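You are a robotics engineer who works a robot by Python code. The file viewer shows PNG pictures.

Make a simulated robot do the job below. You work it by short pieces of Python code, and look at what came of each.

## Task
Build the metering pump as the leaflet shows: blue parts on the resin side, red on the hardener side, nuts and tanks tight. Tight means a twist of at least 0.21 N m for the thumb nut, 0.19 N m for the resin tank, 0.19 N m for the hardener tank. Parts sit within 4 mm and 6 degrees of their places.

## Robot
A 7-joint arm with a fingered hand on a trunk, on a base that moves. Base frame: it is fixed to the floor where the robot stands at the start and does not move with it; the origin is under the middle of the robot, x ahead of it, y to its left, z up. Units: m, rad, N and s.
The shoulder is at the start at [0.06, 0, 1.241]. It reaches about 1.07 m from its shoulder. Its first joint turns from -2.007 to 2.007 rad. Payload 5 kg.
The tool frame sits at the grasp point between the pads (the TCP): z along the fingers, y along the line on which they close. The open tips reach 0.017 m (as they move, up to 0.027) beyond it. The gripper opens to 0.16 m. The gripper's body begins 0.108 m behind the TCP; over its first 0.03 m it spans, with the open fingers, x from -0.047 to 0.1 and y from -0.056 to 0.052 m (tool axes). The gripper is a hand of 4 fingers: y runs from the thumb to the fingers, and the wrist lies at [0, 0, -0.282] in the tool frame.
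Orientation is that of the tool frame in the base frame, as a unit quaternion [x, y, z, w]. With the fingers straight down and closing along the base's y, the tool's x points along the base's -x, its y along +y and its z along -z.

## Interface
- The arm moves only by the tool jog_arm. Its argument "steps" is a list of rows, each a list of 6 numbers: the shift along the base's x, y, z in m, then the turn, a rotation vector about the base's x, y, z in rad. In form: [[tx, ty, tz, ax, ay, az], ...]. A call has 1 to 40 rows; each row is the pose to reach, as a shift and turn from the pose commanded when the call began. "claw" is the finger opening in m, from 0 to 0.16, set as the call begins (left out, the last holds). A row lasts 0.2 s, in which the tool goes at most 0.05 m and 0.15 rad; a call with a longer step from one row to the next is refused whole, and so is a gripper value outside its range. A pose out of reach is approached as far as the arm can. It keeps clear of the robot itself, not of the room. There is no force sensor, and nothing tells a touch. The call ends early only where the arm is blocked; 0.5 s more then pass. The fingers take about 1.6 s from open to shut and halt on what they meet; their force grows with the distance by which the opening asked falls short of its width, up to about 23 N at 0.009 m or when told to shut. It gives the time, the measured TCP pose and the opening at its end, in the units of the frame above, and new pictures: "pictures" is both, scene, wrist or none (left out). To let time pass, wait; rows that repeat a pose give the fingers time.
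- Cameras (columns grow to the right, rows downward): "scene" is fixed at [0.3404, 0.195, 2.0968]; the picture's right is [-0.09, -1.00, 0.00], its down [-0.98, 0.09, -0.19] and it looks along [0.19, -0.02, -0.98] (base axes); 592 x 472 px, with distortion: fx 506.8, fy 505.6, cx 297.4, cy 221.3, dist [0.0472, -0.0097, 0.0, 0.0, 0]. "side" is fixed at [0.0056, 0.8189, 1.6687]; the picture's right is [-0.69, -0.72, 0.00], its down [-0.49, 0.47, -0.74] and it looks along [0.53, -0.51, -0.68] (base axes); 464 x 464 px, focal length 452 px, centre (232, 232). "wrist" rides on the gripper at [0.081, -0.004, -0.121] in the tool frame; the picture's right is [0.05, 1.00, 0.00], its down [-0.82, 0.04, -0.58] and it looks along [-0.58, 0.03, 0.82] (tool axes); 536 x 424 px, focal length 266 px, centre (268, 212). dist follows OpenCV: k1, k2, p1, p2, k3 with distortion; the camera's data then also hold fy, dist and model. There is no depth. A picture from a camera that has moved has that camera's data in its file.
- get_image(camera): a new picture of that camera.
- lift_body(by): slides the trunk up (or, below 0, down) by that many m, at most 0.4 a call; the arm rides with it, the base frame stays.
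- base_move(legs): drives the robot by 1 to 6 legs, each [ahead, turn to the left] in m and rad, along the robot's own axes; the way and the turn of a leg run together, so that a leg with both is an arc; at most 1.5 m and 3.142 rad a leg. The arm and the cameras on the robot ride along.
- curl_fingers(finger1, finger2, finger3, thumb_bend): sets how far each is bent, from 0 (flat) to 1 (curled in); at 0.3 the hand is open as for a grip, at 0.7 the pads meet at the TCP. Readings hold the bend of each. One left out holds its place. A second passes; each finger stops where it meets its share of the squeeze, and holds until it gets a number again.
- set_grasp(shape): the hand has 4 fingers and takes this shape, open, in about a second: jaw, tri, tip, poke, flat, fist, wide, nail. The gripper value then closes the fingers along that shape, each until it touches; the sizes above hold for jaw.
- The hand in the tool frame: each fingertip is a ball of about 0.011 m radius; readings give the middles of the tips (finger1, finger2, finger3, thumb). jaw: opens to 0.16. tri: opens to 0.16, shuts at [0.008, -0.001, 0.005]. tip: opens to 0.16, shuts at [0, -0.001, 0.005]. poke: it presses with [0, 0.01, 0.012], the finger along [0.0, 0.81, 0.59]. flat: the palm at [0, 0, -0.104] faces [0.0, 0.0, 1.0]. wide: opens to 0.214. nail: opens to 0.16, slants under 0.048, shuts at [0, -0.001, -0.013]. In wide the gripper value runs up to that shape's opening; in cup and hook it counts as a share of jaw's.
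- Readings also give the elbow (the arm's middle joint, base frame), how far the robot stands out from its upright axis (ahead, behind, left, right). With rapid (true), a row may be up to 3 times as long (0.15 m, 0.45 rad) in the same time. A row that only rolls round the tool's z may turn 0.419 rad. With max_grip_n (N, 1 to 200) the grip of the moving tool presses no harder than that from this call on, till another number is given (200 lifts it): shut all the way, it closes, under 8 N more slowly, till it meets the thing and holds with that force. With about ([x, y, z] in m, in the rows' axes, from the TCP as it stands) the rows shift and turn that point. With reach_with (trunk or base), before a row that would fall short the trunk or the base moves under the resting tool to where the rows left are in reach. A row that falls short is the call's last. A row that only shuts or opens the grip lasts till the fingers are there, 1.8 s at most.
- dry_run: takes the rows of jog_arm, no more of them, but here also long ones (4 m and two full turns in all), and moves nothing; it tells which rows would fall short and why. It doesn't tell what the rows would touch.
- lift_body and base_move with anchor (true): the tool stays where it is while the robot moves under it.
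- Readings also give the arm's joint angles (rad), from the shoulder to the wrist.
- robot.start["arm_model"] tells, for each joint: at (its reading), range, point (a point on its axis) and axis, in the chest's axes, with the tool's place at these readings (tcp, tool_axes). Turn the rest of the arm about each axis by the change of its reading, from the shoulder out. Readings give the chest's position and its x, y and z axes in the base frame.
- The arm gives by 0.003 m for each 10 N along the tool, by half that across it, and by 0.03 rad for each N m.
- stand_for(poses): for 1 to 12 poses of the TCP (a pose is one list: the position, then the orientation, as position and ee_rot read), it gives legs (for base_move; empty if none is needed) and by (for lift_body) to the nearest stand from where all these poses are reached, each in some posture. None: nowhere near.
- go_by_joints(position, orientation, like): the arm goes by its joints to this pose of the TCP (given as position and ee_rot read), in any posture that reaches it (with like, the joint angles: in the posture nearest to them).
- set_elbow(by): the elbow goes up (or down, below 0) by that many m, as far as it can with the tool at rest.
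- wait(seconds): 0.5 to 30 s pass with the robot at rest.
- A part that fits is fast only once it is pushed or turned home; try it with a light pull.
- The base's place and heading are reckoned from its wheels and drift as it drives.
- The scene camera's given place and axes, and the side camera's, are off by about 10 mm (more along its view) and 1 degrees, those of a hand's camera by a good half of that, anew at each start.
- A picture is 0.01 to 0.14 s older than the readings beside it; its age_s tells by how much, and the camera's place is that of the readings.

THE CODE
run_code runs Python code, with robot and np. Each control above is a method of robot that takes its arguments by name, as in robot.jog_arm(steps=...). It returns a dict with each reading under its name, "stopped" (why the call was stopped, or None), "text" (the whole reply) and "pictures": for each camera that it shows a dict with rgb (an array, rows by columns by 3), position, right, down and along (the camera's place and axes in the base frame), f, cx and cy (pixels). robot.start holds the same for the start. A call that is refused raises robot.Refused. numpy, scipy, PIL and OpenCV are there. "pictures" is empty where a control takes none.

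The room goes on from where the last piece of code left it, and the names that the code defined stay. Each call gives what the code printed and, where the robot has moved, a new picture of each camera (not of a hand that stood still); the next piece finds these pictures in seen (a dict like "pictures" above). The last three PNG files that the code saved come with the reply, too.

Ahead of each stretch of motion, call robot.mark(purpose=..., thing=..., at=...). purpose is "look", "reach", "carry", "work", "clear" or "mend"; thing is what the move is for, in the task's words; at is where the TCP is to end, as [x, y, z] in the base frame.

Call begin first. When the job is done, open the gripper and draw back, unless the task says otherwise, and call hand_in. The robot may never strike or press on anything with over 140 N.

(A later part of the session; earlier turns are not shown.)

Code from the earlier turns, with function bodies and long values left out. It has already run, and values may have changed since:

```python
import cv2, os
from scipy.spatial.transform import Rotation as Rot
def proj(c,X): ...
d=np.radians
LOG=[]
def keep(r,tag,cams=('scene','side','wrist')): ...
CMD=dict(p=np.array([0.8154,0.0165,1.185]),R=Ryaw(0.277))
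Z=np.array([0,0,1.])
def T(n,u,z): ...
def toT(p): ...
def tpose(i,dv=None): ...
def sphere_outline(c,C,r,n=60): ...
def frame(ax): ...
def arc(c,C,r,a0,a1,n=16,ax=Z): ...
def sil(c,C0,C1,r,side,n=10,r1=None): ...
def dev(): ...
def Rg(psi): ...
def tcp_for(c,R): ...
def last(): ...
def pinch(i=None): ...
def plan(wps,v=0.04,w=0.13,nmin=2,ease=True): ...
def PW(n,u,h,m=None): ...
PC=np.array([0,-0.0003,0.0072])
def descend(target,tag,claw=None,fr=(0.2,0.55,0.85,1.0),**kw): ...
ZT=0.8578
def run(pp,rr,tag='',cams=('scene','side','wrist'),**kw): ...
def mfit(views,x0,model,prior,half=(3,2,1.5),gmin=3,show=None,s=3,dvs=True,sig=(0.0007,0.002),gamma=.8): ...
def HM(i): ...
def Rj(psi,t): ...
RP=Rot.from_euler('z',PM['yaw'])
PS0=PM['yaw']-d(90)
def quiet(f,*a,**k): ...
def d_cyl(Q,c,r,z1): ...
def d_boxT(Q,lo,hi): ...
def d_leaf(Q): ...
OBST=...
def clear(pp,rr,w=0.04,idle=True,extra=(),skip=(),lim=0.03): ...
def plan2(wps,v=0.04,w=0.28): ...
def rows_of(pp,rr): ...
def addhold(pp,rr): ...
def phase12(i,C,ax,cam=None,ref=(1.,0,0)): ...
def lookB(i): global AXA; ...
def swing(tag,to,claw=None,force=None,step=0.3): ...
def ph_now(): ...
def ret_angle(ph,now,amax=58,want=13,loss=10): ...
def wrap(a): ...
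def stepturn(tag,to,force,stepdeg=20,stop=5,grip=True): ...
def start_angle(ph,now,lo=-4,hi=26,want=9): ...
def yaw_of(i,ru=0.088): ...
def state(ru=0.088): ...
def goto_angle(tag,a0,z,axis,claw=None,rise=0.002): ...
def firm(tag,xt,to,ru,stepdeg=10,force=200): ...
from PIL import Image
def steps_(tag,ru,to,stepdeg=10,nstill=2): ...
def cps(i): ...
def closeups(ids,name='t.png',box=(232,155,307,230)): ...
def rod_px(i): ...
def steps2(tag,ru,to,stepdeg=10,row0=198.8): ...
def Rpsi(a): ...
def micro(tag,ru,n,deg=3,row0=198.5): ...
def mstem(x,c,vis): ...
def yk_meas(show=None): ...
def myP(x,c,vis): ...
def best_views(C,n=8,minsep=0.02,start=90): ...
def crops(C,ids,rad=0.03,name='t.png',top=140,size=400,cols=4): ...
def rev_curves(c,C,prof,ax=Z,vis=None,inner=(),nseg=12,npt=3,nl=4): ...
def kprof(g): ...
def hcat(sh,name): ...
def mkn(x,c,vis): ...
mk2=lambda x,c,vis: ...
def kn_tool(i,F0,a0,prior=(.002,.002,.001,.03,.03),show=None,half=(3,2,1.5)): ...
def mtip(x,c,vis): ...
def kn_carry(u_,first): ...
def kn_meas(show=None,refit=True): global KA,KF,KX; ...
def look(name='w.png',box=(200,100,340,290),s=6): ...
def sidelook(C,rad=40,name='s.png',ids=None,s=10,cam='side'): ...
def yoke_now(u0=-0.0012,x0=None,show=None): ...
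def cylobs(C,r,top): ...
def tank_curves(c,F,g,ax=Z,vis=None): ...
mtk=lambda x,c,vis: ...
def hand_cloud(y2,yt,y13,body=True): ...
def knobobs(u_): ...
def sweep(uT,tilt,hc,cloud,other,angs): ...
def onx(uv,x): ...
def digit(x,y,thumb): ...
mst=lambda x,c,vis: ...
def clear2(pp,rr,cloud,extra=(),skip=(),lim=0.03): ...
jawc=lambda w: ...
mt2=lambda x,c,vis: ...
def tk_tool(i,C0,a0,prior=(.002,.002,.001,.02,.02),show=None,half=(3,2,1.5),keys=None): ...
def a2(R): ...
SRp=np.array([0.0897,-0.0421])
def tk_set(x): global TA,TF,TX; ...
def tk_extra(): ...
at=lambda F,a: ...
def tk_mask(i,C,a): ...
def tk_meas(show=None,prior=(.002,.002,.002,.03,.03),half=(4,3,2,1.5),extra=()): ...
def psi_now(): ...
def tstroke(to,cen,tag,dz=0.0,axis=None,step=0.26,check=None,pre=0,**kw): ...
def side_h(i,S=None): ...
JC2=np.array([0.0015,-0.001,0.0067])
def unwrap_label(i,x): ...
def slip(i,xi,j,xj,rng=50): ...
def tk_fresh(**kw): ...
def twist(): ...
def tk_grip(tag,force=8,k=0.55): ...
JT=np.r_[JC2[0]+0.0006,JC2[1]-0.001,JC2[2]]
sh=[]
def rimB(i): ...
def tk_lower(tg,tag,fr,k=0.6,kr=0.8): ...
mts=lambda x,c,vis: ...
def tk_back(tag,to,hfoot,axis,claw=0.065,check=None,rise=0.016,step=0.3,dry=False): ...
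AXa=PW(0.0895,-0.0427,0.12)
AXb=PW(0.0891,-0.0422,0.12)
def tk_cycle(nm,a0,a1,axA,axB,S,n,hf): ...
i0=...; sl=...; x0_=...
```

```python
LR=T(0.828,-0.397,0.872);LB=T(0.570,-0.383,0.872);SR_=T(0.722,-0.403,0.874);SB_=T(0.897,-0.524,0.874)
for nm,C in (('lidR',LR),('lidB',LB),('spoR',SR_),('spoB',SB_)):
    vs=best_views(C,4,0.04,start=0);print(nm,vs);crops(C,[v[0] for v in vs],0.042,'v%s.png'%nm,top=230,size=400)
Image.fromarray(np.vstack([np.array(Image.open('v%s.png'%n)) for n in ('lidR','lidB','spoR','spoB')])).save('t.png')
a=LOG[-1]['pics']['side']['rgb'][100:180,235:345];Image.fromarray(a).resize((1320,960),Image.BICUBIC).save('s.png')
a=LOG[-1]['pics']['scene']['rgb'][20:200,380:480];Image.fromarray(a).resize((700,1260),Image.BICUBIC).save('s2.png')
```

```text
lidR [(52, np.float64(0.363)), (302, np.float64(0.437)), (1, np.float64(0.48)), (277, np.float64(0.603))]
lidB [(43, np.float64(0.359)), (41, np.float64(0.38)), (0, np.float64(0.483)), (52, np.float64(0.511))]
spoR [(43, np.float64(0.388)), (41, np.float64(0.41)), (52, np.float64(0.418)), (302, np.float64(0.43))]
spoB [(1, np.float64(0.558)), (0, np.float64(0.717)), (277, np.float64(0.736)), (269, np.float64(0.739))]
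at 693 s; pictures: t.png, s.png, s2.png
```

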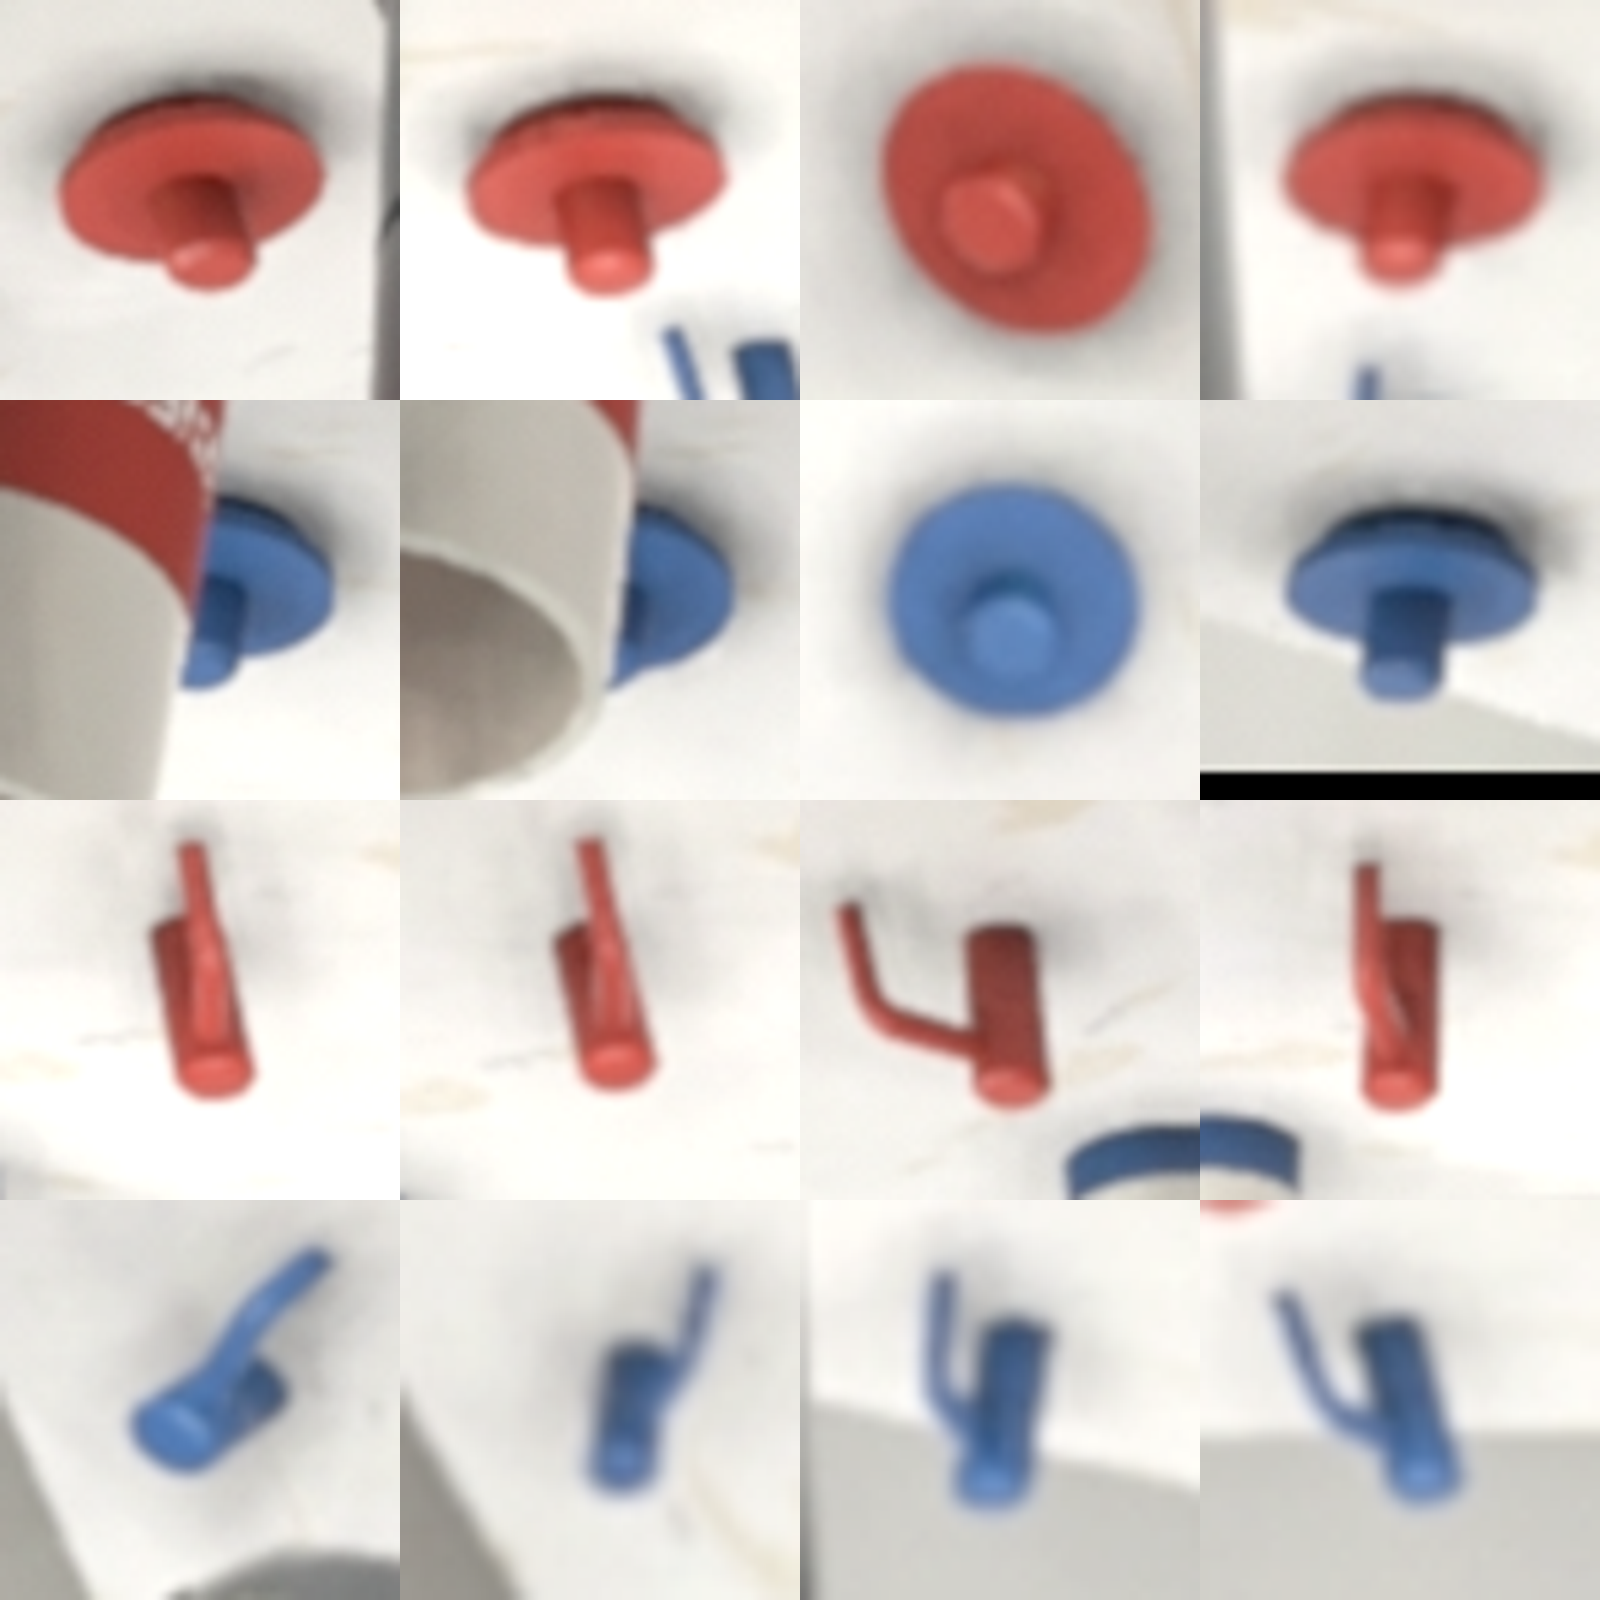

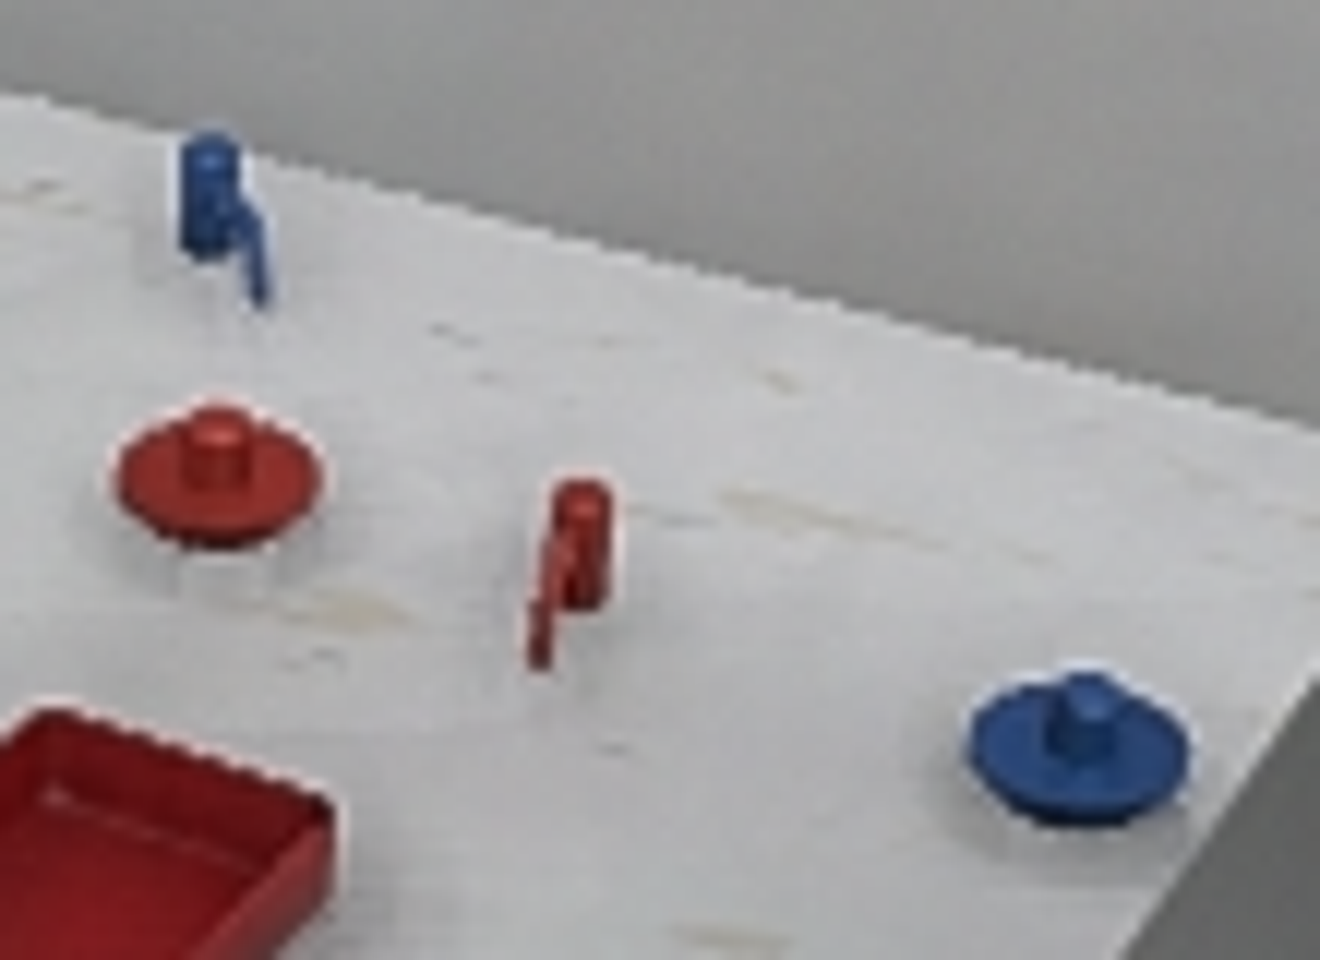

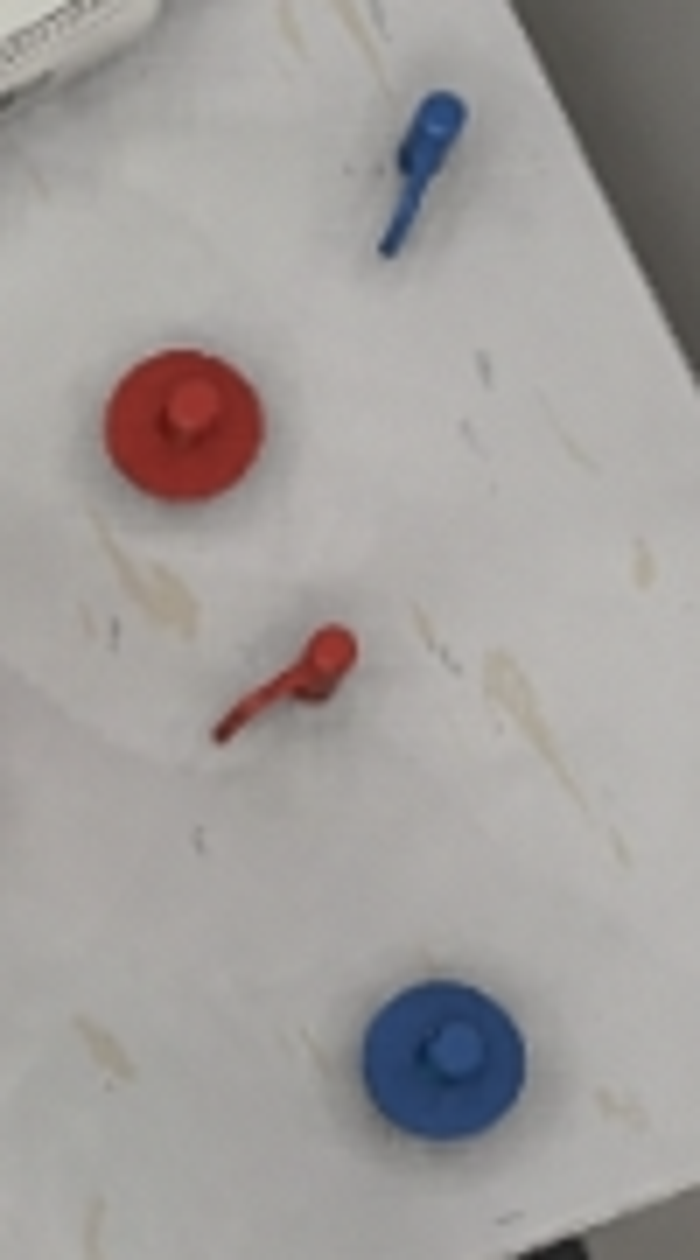

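```python
def lprof(g): return [(0,g[0]),(g[1]-0.0001,g[0]),(g[1],g[2]),(g[3],g[2]),(g[3]+0.0001,g[4]),(g[5],g[4])]
def mld(x,c,vis): return rev_curves(c,T(x[0],x[1],ZT+x[2]),lprof(x[3:]),Z,vis,inner=(5,),nseg=16)
LG0=[0.023,0.008,0.0275,0.011,0.009,0.028]
sh=[];xLR=mfit([(j,'wrist') for j in (52,302,1,277,316,354)]+[(last(),'side'),(last(),'scene')],[0.828,-0.397,0,*LG0],mld,(.004,.004,.0004,.002,.003,.002,.003,.002,.004),half=(4,3,2,1.5,1.5),show=sh,s=5,gmin=4);hcat(sh,'t1.png')
sh=[];xLB=mfit([(j,'wrist') for j in (52,0)]+[(last(),'side'),(last(),'scene')],[0.570,-0.383,0,*xLR[3:]],mld,(.004,.004,.0004,.0005,.001,.0005,.001,.0005,.001),half=(4,3,2,1.5,1.5),show=sh,s=5,gmin=4);hcat(sh,'t2.png')
```

```text
mfit [ 0.8271 -0.3956 -0.0003  0.0225  0.0074  0.029   0.0115  0.0097  0.0267] sd [0.23 0.27 0.32 0.36 0.38 0.09 0.3  0.09 0.27] n [67, 105, 110, 84, 0, 101, 86, 116]
Traceback (most recent call last):
  File "code257", line 4, in <module>
    sh=[];xLR=mfit([(j,'wrist') for j in (52,302,1,277,316,354)]+[(last(),'side'),(last(),'scene')],[0.828,-0.397,0,*LG0],mld,(.004,.004,.0004,.002,.003,.002,.003,.002,.004),half=(4,3,2,1.5,1.5),show=sh,s=5,gmin=4);hcat(sh,'t1.png')
              ~~~~^^^^^^^^^^^^^^^^^^^^^^^^^^^^^^^^^^^^^^^^^^^^^^^^^^^^^^^^^^^^^^^^^^^^^^^^^^^^^^^^^^^^^^^^^^^^^^^^^^^^^^^^^^^^^^^^^^^^^^^^^^^^^^^^^^^^^^^^^^^^^^^^^^^^^^^^^^^^^^^^^^^^^^^^^^^^^^^^^^^^^^^^^^^^^^^^^^^^
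  File "code98", line 57, in mfit
    lo=np.maximum(uv.min(0)-12,0);hi=np.minimum(uv.max(0)+12,rgb.shape[1::-1]);show.append(overlay(rgb,c,[X],(*lo,*hi),s,gamma=gamma))
                  ~~~~~~^^^
ValueError: zero-size array to reduction operation minimum which has no identity
at 693 s; pictures: none, as the robot has not moved
```

```python
sh=[];xLR=mfit([(j,'wrist') for j in (52,302,1,277,354)]+[(last(),'side'),(last(),'scene')],[0.8271,-0.3956,0,0.0225,0.0074,0.029,0.0115,0.0097,0.0267],mld,(.004,.004,.0004,.002,.003,.002,.003,.002,.004),half=(3,2,1.5,1.5),show=sh,s=5,gmin=4);hcat(sh,'t1.png')
sh=[];xLB=mfit([(j,'wrist') for j in (52,0)]+[(last(),'side'),(last(),'scene')],[0.570,-0.383,0,*xLR[3:]],mld,(.004,.004,.0004,.0005,.001,.0005,.001,.0005,.001),half=(4,3,2,1.5,1.5),show=sh,s=5,gmin=4);hcat(sh,'t2.png')
```

```text
mfit [ 0.8271 -0.3956 -0.0003  0.0225  0.0074  0.029   0.0115  0.0097  0.0267] sd [0.23 0.27 0.32 0.36 0.38 0.09 0.3  0.09 0.27] n [67, 105, 110, 84, 101, 86, 116]
mfit [ 0.5698 -0.3844 -0.0003  0.0226  0.0077  0.0291  0.0113  0.0093  0.0265] sd [0.18 0.26 0.32 0.34 0.41 0.11 0.32 0.12 0.29] n [101, 110, 97, 122]
at 693 s; pictures: t1.png, t2.png
```

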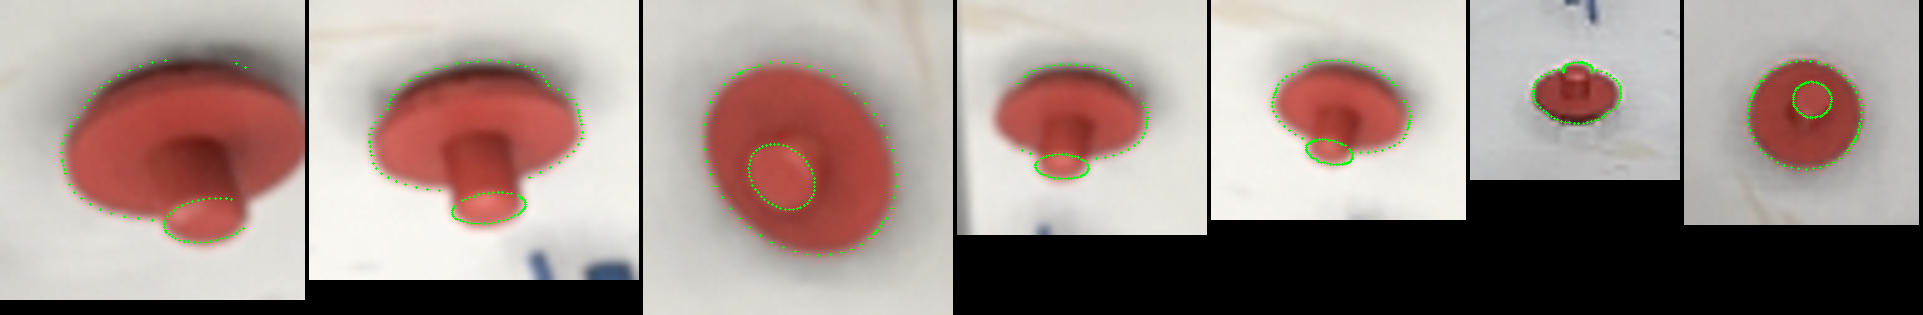

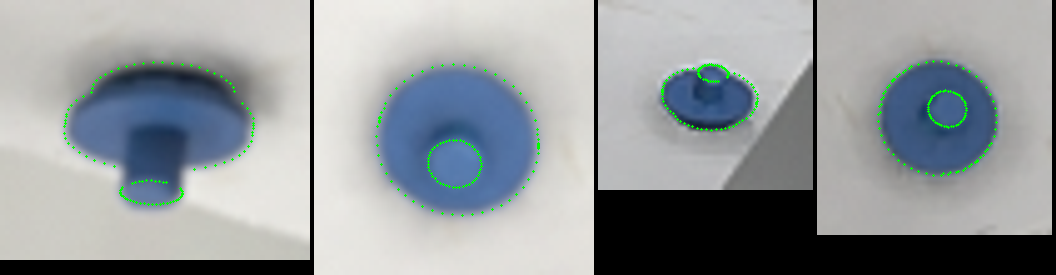

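```python
LGm=list((xLR[3:]+xLB[3:])/2)
def tube(c,A,B,r,n=6): return [sil(c,A+(B-A)*0.15,A+(B-A)*0.85,r,s,n) for s in (1,-1)]
def spout_curves(c,F,Rs,g,vis=None):
    """F foot of the body; Rs columns: nozzle way, side, up; g: body r, height, root z, elbow x, elbow z, tip x, tip z, tube r"""
    e1,e2,e3=Rs.as_matrix().T;rb,H,z0,x1,z1,x2,z2,rt=g
    P0=F+e1*rb+e3*z0;P1=F+e1*x1+e3*z1;P2=F+e1*x2+e3*z2
    out={'top':arc(c,F+e3*H,rb,95,265,10,e3),'foot':arc(c,F,rb,-75,75,9,e3),'bl':sil(c,F+e3*0.002,F+e3*(H-0.002),rb,1,9),'br':sil(c,F+e3*0.002,F+e3*(H-0.002),rb,-1,9)}
    a,b=tube(c,P0,P1,rt);out['a0'],out['a1']=a,b;a,b=tube(c,P1,P2,rt*0.9);out['b0'],out['b1']=a,b
    t=frame(P2-P1);s=frame(np.cross(t,c['position']-P2));out['tip']=P2+np.outer(np.linspace(-0.4,0.4,3),s)*rt
    if vis is None:
        hull=[cv2.convexHull(proj(c,np.vstack([arc(c,F+e3*z,rb,0,360,24,e3) for z in (0,H)])).astype(np.float32))]+[cv2.convexHull(proj(c,np.vstack([sphere_outline(c,q,rt,12) for q in Q])).astype(np.float32)) for Q in ((P0,P1),(P1,P2))]
        vis=[]
        for k,q in out.items():
            own=0 if k in('top','foot','bl','br') else 1 if k[0]=='a' else 2
            for j0 in range(0,len(q),3):
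                uv=proj(c,q[j0:j0+3])
                if len(uv)>=2 and max(cv2.pointPolygonTest(h_,(float(p_[0]),float(p_[1])),True) for m,h_ in enumerate(hull) if m!=own and not(own and m) for p_ in uv)<-0.7: vis.append((k,j0))
    return {(k,j0):out[k][j0:j0+3] for k,j0 in vis}
msp=lambda x,c,vis:spout_curves(c,T(x[0],x[1],ZT),Rot.from_euler('z',0.288+x[2]),x[3:],vis)
SG0=[0.008,0.034,0.025,0.027,0.019,0.034,0.002,0.0028]
sh=[];xSR_=mfit([(j,'wrist') for j in (43,52,302,0,353)]+[(last(),'side'),(last(),'scene')],[0.722,-0.403,d(105),*SG0],msp,(.004,.004,.3,.001,.004,.004,.004,.004,.004,.002,.001),half=(5,4,3,2,1.5,1.5),show=sh,s=6,gmin=4);hcat(sh,'t1.png');print(np.degrees(xSR_[2]))
sh=[];xSB_=mfit([(j,'wrist') for j in (1,0,277,269,354)]+[(last(),'side'),(last(),'scene')],[0.897,-0.524,d(145),*xSR_[3:]],msp,(.004,.004,.3,*[0.0003]*8),half=(5,4,3,2,1.5,1.5),show=sh,s=6,gmin=4);hcat(sh,'t2.png');print(np.degrees(xSB_[2]))
```

```text
Traceback (most recent call last):
  File "code98", line 33, in mfit
    c=cam(x,j);cv=model(x[:n],c,None);rgb=LOG[i]['pics']['wrist' if nm=='tool' else nm]['rgb'];uvs=[];ns=[]
                  ~~~~~^^^^^^^^^^^^^^
  File "code259", line 19, in <lambda>
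    msp=lambda x,c,vis:spout_curves(c,T(x[0],x[1],ZT),Rot.from_euler('z',0.288+x[2]),x[3:],vis)
                       ~~~~~~~~~~~~^^^^^^^^^^^^^^^^^^^^^^^^^^^^^^^^^^^^^^^^^^^^^^^^^^^^^^^^^^^^
  File "code259", line 17, in spout_curves
    if len(uv)>=2 and max(cv2.pointPolygonTest(h_,(float(p_[0]),float(p_[1])),True) for m,h_ in enumerate(hull) if m!=own and not(own and m) for p_ in uv)<-0.7: vis.append((k,j0))
                      ~~~^^^^^^^^^^^^^^^^^^^^^^^^^^^^^^^^^^^^^^^^^^^^^^^^^^^^^^^^^^^^^^^^^^^^^^^^^^^^^^^^^^^^^^^^^^^^^^^^^^^^^^^^^^^^^^^^^^^^^^^^^^^^^^^^^
  File "code259", line 17, in <genexpr>
    if len(uv)>=2 and max(cv2.pointPolygonTest(h_,(float(p_[0]),float(p_[1])),True) for m,h_ in enumerate(hull) if m!=own and not(own and m) for p_ in uv)<-0.7: vis.append((k,j0))
                                                         ~~^^^
IndexError: invalid index to scalar variable.
at 693 s; pictures: none, as the robot has not moved
```

```python
def spout_curves(c,F,Rs,g,vis=None):
    e1,e2,e3=Rs.as_matrix().T;rb,H,z0,x1,z1,x2,z2,rt=g
    P0=F+e1*rb+e3*z0;P1=F+e1*x1+e3*z1;P2=F+e1*x2+e3*z2
    out={'top':arc(c,F+e3*H,rb,95,265,12,e3),'foot':arc(c,F,rb,-75,75,9,e3),'bl':sil(c,F+e3*0.002,F+e3*(H-0.002),rb,1,9),'br':sil(c,F+e3*0.002,F+e3*(H-0.002),rb,-1,9)}
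    a,b=tube(c,P0,P1,rt);out['a0'],out['a1']=a,b;a,b=tube(c,P1,P2,rt*0.9);out['c0'],out['c1']=a,b
    t=frame(P2-P1);s=frame(np.cross(t,c['position']-P2));out['end']=P2+np.outer(np.linspace(-0.4,0.4,3),s)*rt
    if vis is None:
        hull=[cv2.convexHull(proj(c,np.vstack([arc(c,F+e3*z,rb,0,360,24,e3) for z in (0,H)])).astype(np.float32))]+[cv2.convexHull(proj(c,np.vstack([sphere_outline(c,q,rt,12) for q in Q])).astype(np.float32)) for Q in ((P0,P1),(P1,P2))]
        vis=[]
        for k,q in out.items():
            own=0 if k in('top','foot','bl','br') else 1
            for j0 in range(0,len(q),3):
                uv=proj(c,q[j0:j0+3])
                if max(cv2.pointPolygonTest(h_,(float(p_[0]),float(p_[1])),True) for h_ in (hull[1:] if own==0 else hull[:1]) for p_ in uv)<-0.7: vis.append((k,j0))
    return {(k,j0):out[k][j0:j0+3] for k,j0 in vis}
sh=[];xSR_=mfit([(j,'wrist') for j in (43,52,302,0,353)]+[(last(),'side'),(last(),'scene')],[0.722,-0.403,d(105),*SG0],msp,(.004,.004,.3,.001,.004,.004,.004,.004,.004,.002,.001),half=(5,4,3,2,1.5,1.5),show=sh,s=6,gmin=4);hcat(sh,'t1.png');print(np.degrees(xSR_[2]))
sh=[];xSB_=mfit([(j,'wrist') for j in (1,0,277,269,354)]+[(last(),'side'),(last(),'scene')],[0.897,-0.524,d(145),*xSR_[3:]],msp,(.004,.004,.3,*[0.0003]*8),half=(5,4,3,2,1.5,1.5),show=sh,s=6,gmin=4);hcat(sh,'t2.png');print(np.degrees(xSB_[2]))
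```

```text
mfit [ 0.7208 -0.4024  1.7613  0.0086  0.0315  0.0247  0.0355  0.0246  0.0425  0.0028  0.0035] sd [0.25 0.4  4.49 0.1  0.27 0.67 0.6  0.55 0.47 0.39 0.11] n [39, 57, 42, 57, 6, 34, 48]
100.91662164679546
mfit [ 0.8967 -0.5237  2.4175  0.0086  0.0314  0.0247  0.0355  0.0245  0.0426  0.0029  0.0036] sd [0.36 0.42 5.1  0.1  0.21 0.3  0.29 0.28 0.27 0.26 0.13] n [51, 46, 47, 51, 49, 41, 45]
138.5122208113966
at 693 s; pictures: t1.png, t2.png
```

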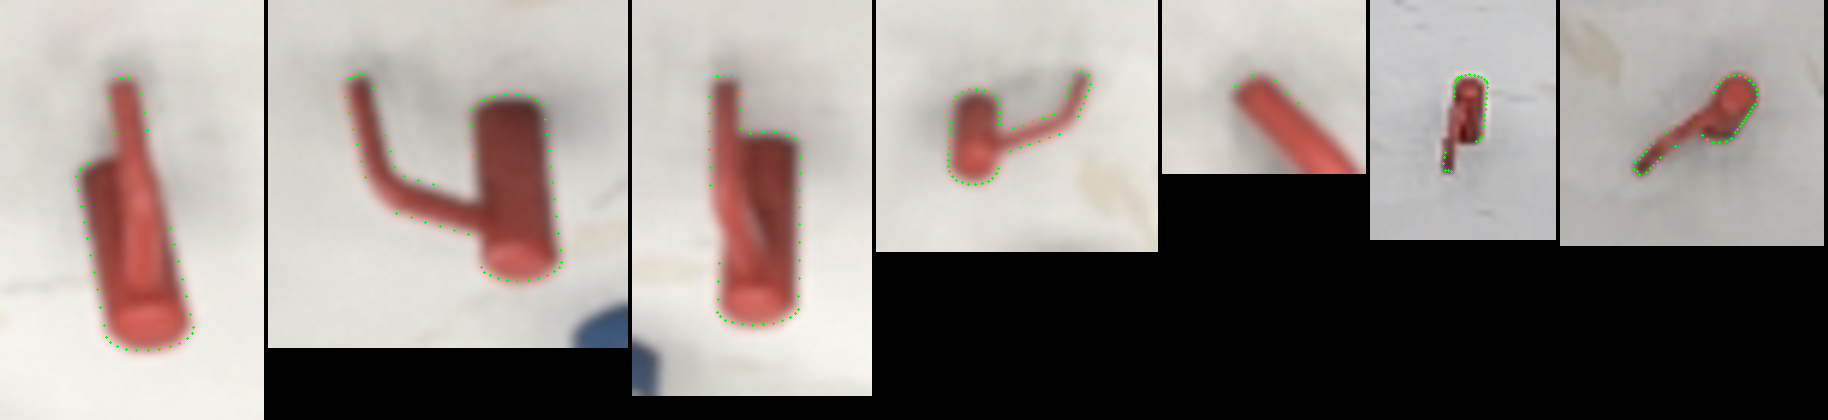

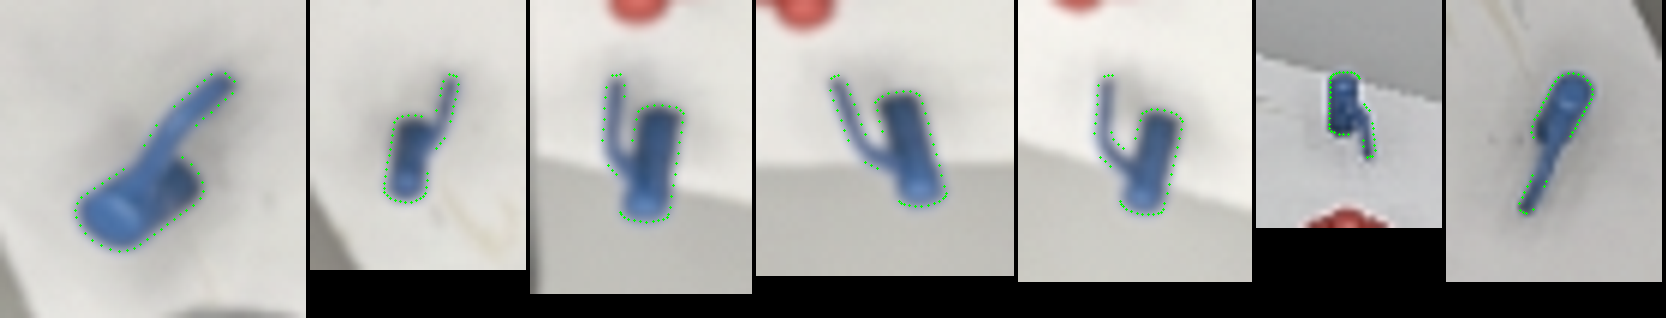

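```python
OBST['tankR']=cylobs(PW(*SRp,0),0.0268,PW(0,0,0.128)[2]);OBST.pop('stR')
def spobs(x):
    F=T(x[0],x[1],ZT);e=Rot.from_euler('z',0.288+x[2]).apply([1,0,0]);fs=[cylobs(F+e*s,r_,ZT+h_) for s,r_,h_ in ((0,0.0085,0.032),(0.018,0.006,0.029),(0.028,0.006,0.029),(0.039,0.007,0.027))]
    return lambda Q:np.min([f(Q) for f in fs],axis=0)
OBST['spoR']=spobs(xSR_);OBST['spoB']=spobs(xSB_)
def lidobs(x): 
    F=T(x[0],x[1],ZT);fs=[cylobs(F,0.029,ZT+0.0115),cylobs(F,0.0095,ZT+0.028)];return lambda Q:np.min([f(Q) for f in fs],axis=0)
OBST['lidR']=lidobs(xLR);OBST['lidB']=lidobs(xLB)
tipw=lambda w:hand_cloud(0.0092+w/2,-0.0125-w/2,0.1)
LZ=0.0253
RL=Rg(PS0+d(-40));gL=T(xLB[0],xLB[1],ZT+LZ);gT=tcp_for(gL,RL);hv=gT+Z*0.045
p0=CMD['p'].copy();Ra=CMD['R']
wps=[(p0+Z*0.02,None),(p0+Z*0.045+RP.apply([0,-0.02,0]),Rj(PS0+d(-70),d(5))),(T(0.69,-0.15,1.04),Rj(PS0+d(-55),d(2))),(hv+Z*0.035+RP.apply([0.02,0.04,0]),RL),(hv,RL)]
pp,rr=plan(wps,0.046,0.14);pp=np.vstack([[p0]*3,pp]);rr=Rot.concatenate([Ra]*3+list(rr));clear2(pp[2:],rr[2:],jawc(0.063),lim=0.02)
clear2(np.array([hv]),Rot.concatenate([RL]),tipw(0.16),lim=0.04);clear2(np.array([gT]),Rot.concatenate([RL]),tipw(0.034),lim=0.04)
robot.mark(purpose='reach',thing='blue lid',at=[float(v) for v in gT])
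run(pp,rr,'lidB hover',claw=0.063)
r=robot.set_grasp(shape='tip');e=keep(r,'tip');e['cp']=CMD['p'].copy();e['cR']=CMD['R']
sh=[];xq=mfit([(last(),'wrist'),(52,'wrist'),(0,'wrist'),(last(),'side')],[xLB[0],xLB[1],0,*LGm],mld,(.003,.003,.0005,.0005,.001,.001,.001,.001,.002),half=(4,3,2,1.5),show=sh,s=5,gmin=3);hcat(sh,'t.png')
```

```text
clearance tankB 6 mm at row 0/16 [0.0, -0.045, 0.001]
  clearance tankR 3 mm at row 0/16 [0.0, 0.041, 0.008]
  clearance spoR 34 mm at row 0/1 [0.03, 0.125, -0.015]
  clearance lidB -2 mm at row 0/1 [0.004, -0.032, 0.016]
# 385 lidB hover pos [ 0.6582 -0.2078  0.9354] w 0.0634 stopped None
   dev mm [ 2.8 -1.1  0.1] rot [ 0.0066 -0.0018  0.0004] q [0.429, 0.578, -0.595, 2.25, 0.654, 0.546, -1.126] t 697.9
# 386 tip pos [ 0.6583 -0.2075  0.9358] w 0.1599 stopped None
mfit [ 0.5703 -0.3834 -0.0002  0.0226  0.0076  0.0289  0.0114  0.0099  0.0265] sd [0.3  0.47 0.36 0.36 0.39 0.11 0.31 0.06 0.28] n [100, 102, 110, 94]
at 699 s; pictures: scene, wrist, side, t.png
```

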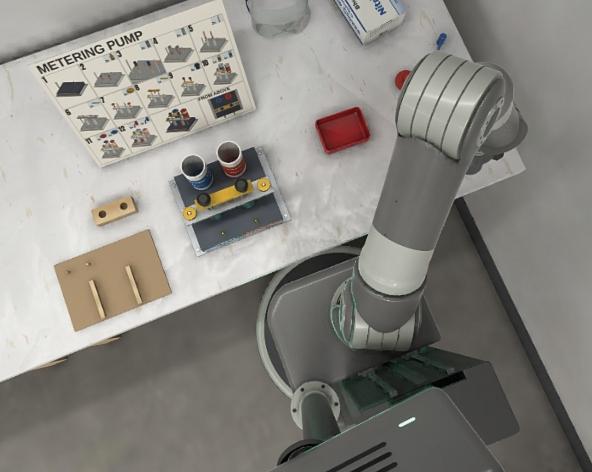

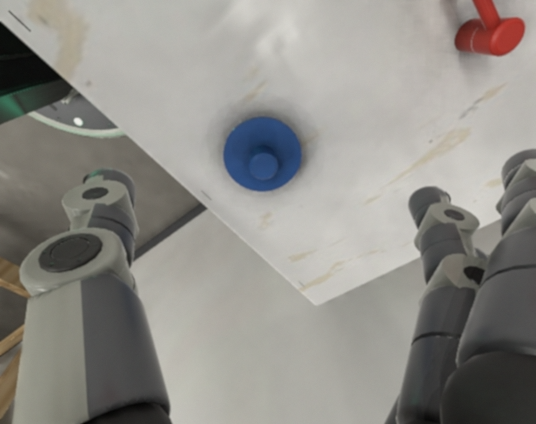

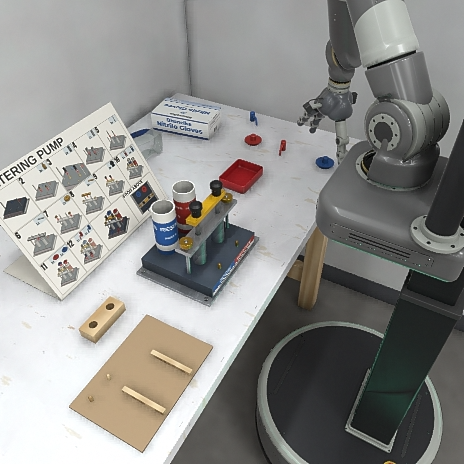

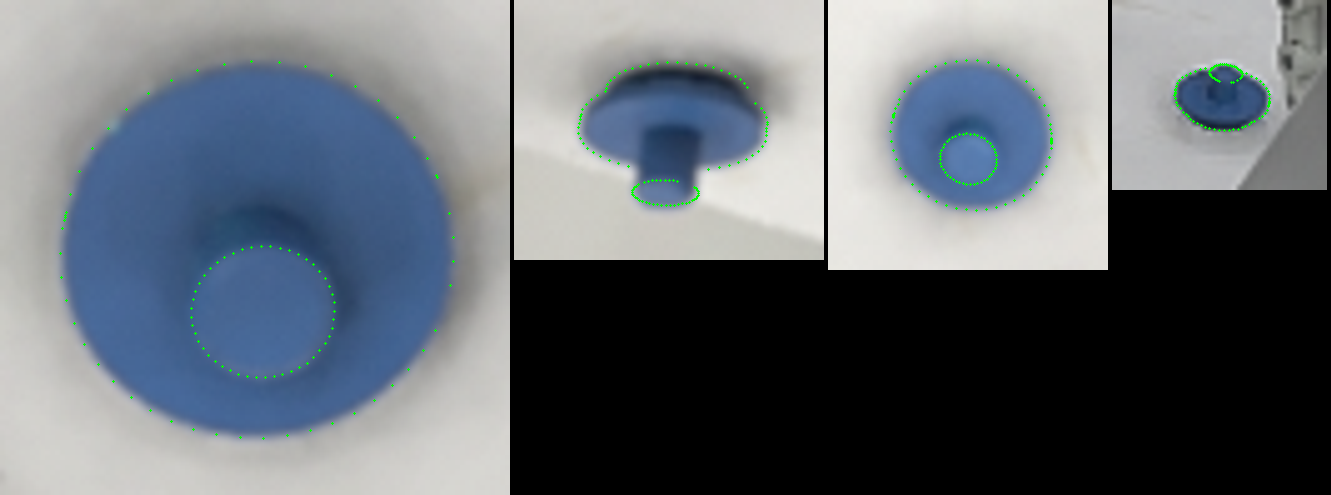

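```python
LG=list(xq[3:]);ml2=lambda x,c,vis:mld(np.r_[x,LG],c,vis)
xq1=mfit([(last(),'wrist')],xq[:3],ml2,(.003,.003,.0004),half=(2,1.5),gmin=2,dvs=False)
LZ=0.0258
def ld_tool(i,C0,a0,prior=(.002,.002,.001,.03,.03),show=None,half=(3,2,1.5)):
    m=lambda x,c,vis:rev_curves(c,x[:3]-frame([x[3],x[4],-1])*LZ,lprof(LG),frame([x[3],x[4],-1]),vis,inner=(5,),nseg=16)
    return mfit([(i,'tool')],np.r_[C0,a0],m,prior,half=half,gmin=2,dvs=False,show=show,s=5)
gL=T(xq1[0],xq1[1],ZT+LZ+0.0012)
descend(gL+CMD['R'].apply([-0.0007,0.0008,0])*[1,1,0],'lidB straddle',claw=0.034,fr=(0.08,0.22,0.4,0.58,0.74,0.87,0.95,1.0))
p,R=tpose(last());sh=[];xt=ld_tool(last(),R.inv().apply(gL-Z*0.0012-p),a2(R),prior=(.002,.002,.001,.003,.003),show=sh);print(xt[:3]-PC,toT(pinch()),dev());hcat(sh,'t.png')
```

```text
mfit [ 0.5695 -0.385   0.0001] sd [0.09 0.11 0.27] n [100]
# 387 lidB straddle pos [ 0.6547 -0.2082  0.8921] w 0.047 stopped None
   dev mm [-0.2  0.  -0.2] rot [ 0.0038 -0.0012  0.002 ] q [0.529, 0.667, -0.482, 2.241, 0.824, 0.445, -1.239] t 700.9
mfit [ 0.0011 -0.0014  0.0079  0.0043  0.0547] sd [0.14 0.08 0.26 2.53 2.7 ] n [85]
[ 0.0011 -0.0011  0.0007] [ 0.569  -0.3864  0.8847] [ 0.0003 -0.0007 -0.0004]
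at 701 s; pictures: scene, wrist, side, t.png
```

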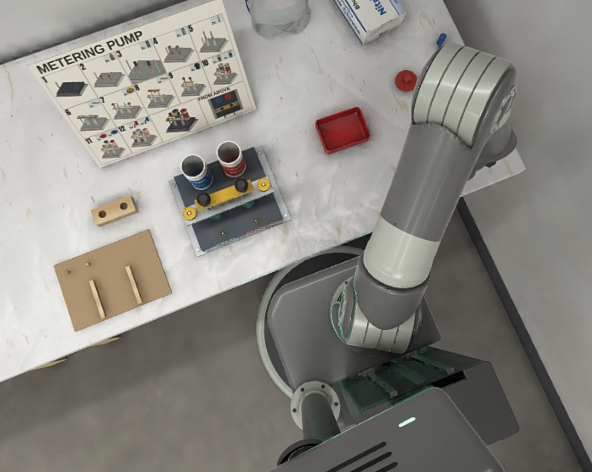

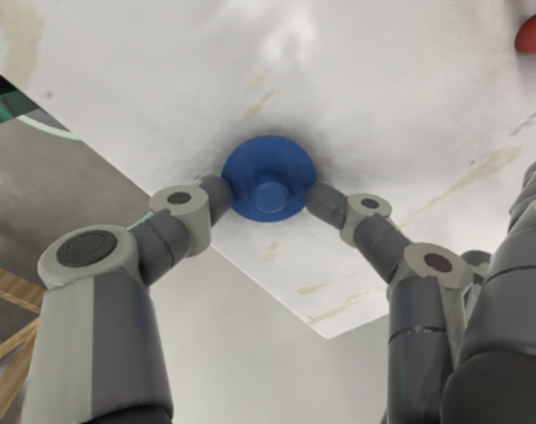

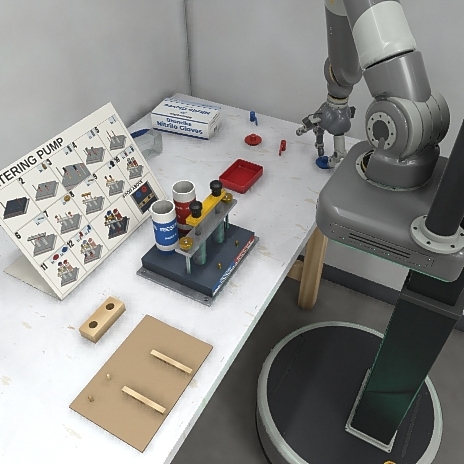

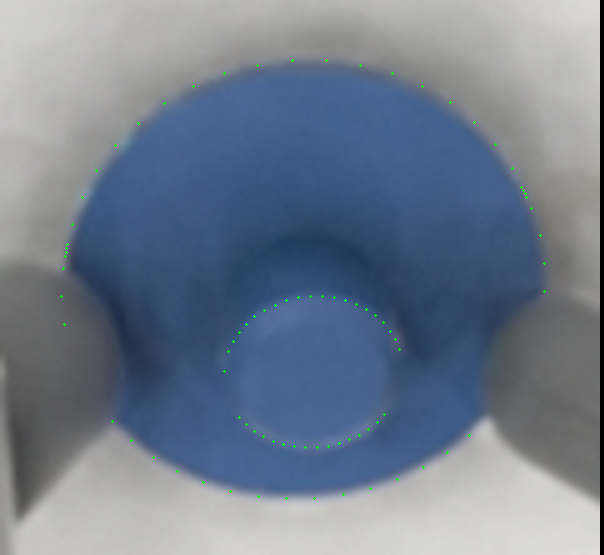

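```python
g=robot.get_image(camera='wrist');a=g['pictures']['wrist']['rgb'][120:250,190:350];Image.fromarray(a).resize((960,780),Image.BICUBIC).save('w.png');print(g.get('width'),g.get('fingertips'))
```

```text
None None
at 701 s; pictures: w.png
```

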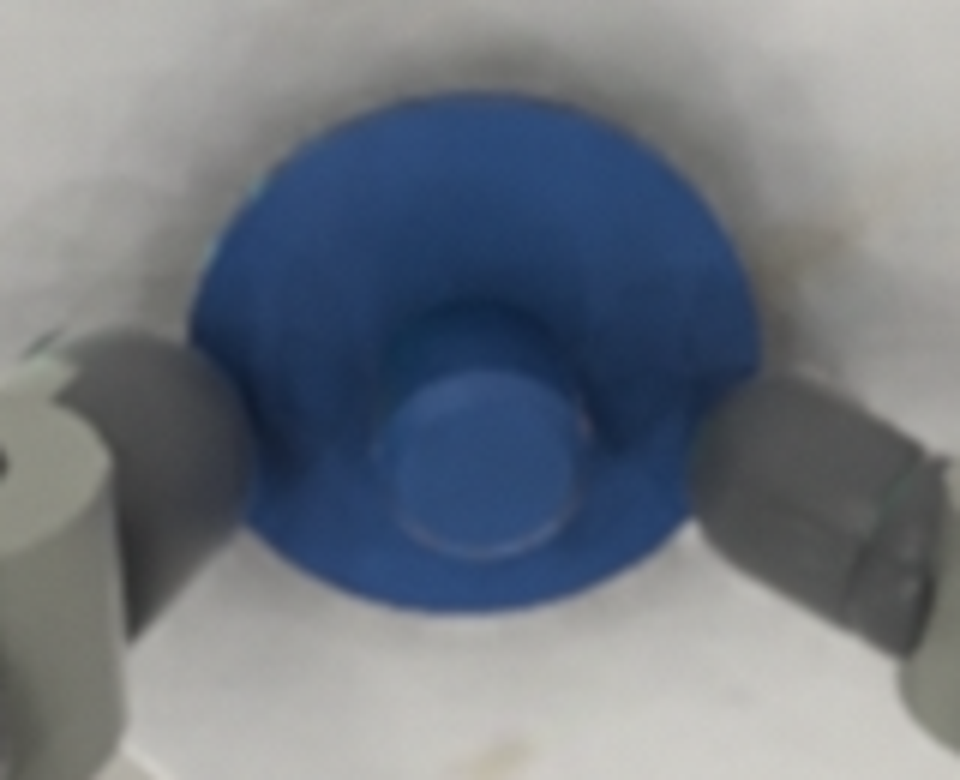

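```python
print(LOG[-1]['r']['text']);print(g['text'])
for j in (313,302,274,259): print(j,LOG[j]['r']['width'],np.array(LOG[j]['r']['fingertips'])[[1,3]].tolist())
ims=[np.array(Image.fromarray(x[165:235,190:350]).resize((960,420),Image.BICUBIC)) for x in (LOG[313]['pics']['wrist']['rgb'],LOG[259]['pics']['wrist']['rgb'],g['pictures']['wrist']['rgb'])];Image.fromarray(np.vstack(ims)).save('t.png')
sidelook(gL,rad=25,s=16)
```

```text
clock: 700.9
position: [0.6547, -0.2082, 0.8921]
ee_rot: [0.833, 0.553, 0.017, 0.022]
width: 0.047
shape: tip
bend: [0.01, 0.61, 0.03, 0.56]
fingertips: [[0.0296, 0.1249, -0.0155], [-0.0003, 0.0289, 0.0055], [-0.0303, 0.1218, -0.0126], [0.0001, -0.0424, 0.0043]]
joint angles: [0.529, 0.667, -0.482, 2.241, 0.824, 0.445, -1.239]
elbow: [0.5803, -0.0303, 1.5223]
joints allow a turn about the tool's z of: [4.887, -3.491]
trunk travel left (down, up): [-0.85, 0.14]
robot x, y, heading: [0.2707, 0.0389, 0.275]
stands out: [0.435, 0.302, 0.345, 0.46]
chest position: [0.2709, 0.0393, 1.2402]
chest axes: [[0.9617, 0.2741, 0.0], [-0.2741, 0.9617, 0.0], [0.0, 0.0, 1.0]]
taken
313 0.0448 [[0.0005, 0.0317, 0.0062], [-0.0002, -0.035, 0.0042]]
302 0.045 [[0.0002, 0.0282, 0.0042], [-0.0004, -0.0372, 0.0044]]
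274 0.0411 [[0.0006, 0.0305, 0.0061], [0.0004, -0.0335, 0.0045]]
259 0.04 [[-0.0003, 0.0309, 0.0066], [0.0003, -0.0328, 0.0041]]
at 701 s; pictures: t.png, s.png
```

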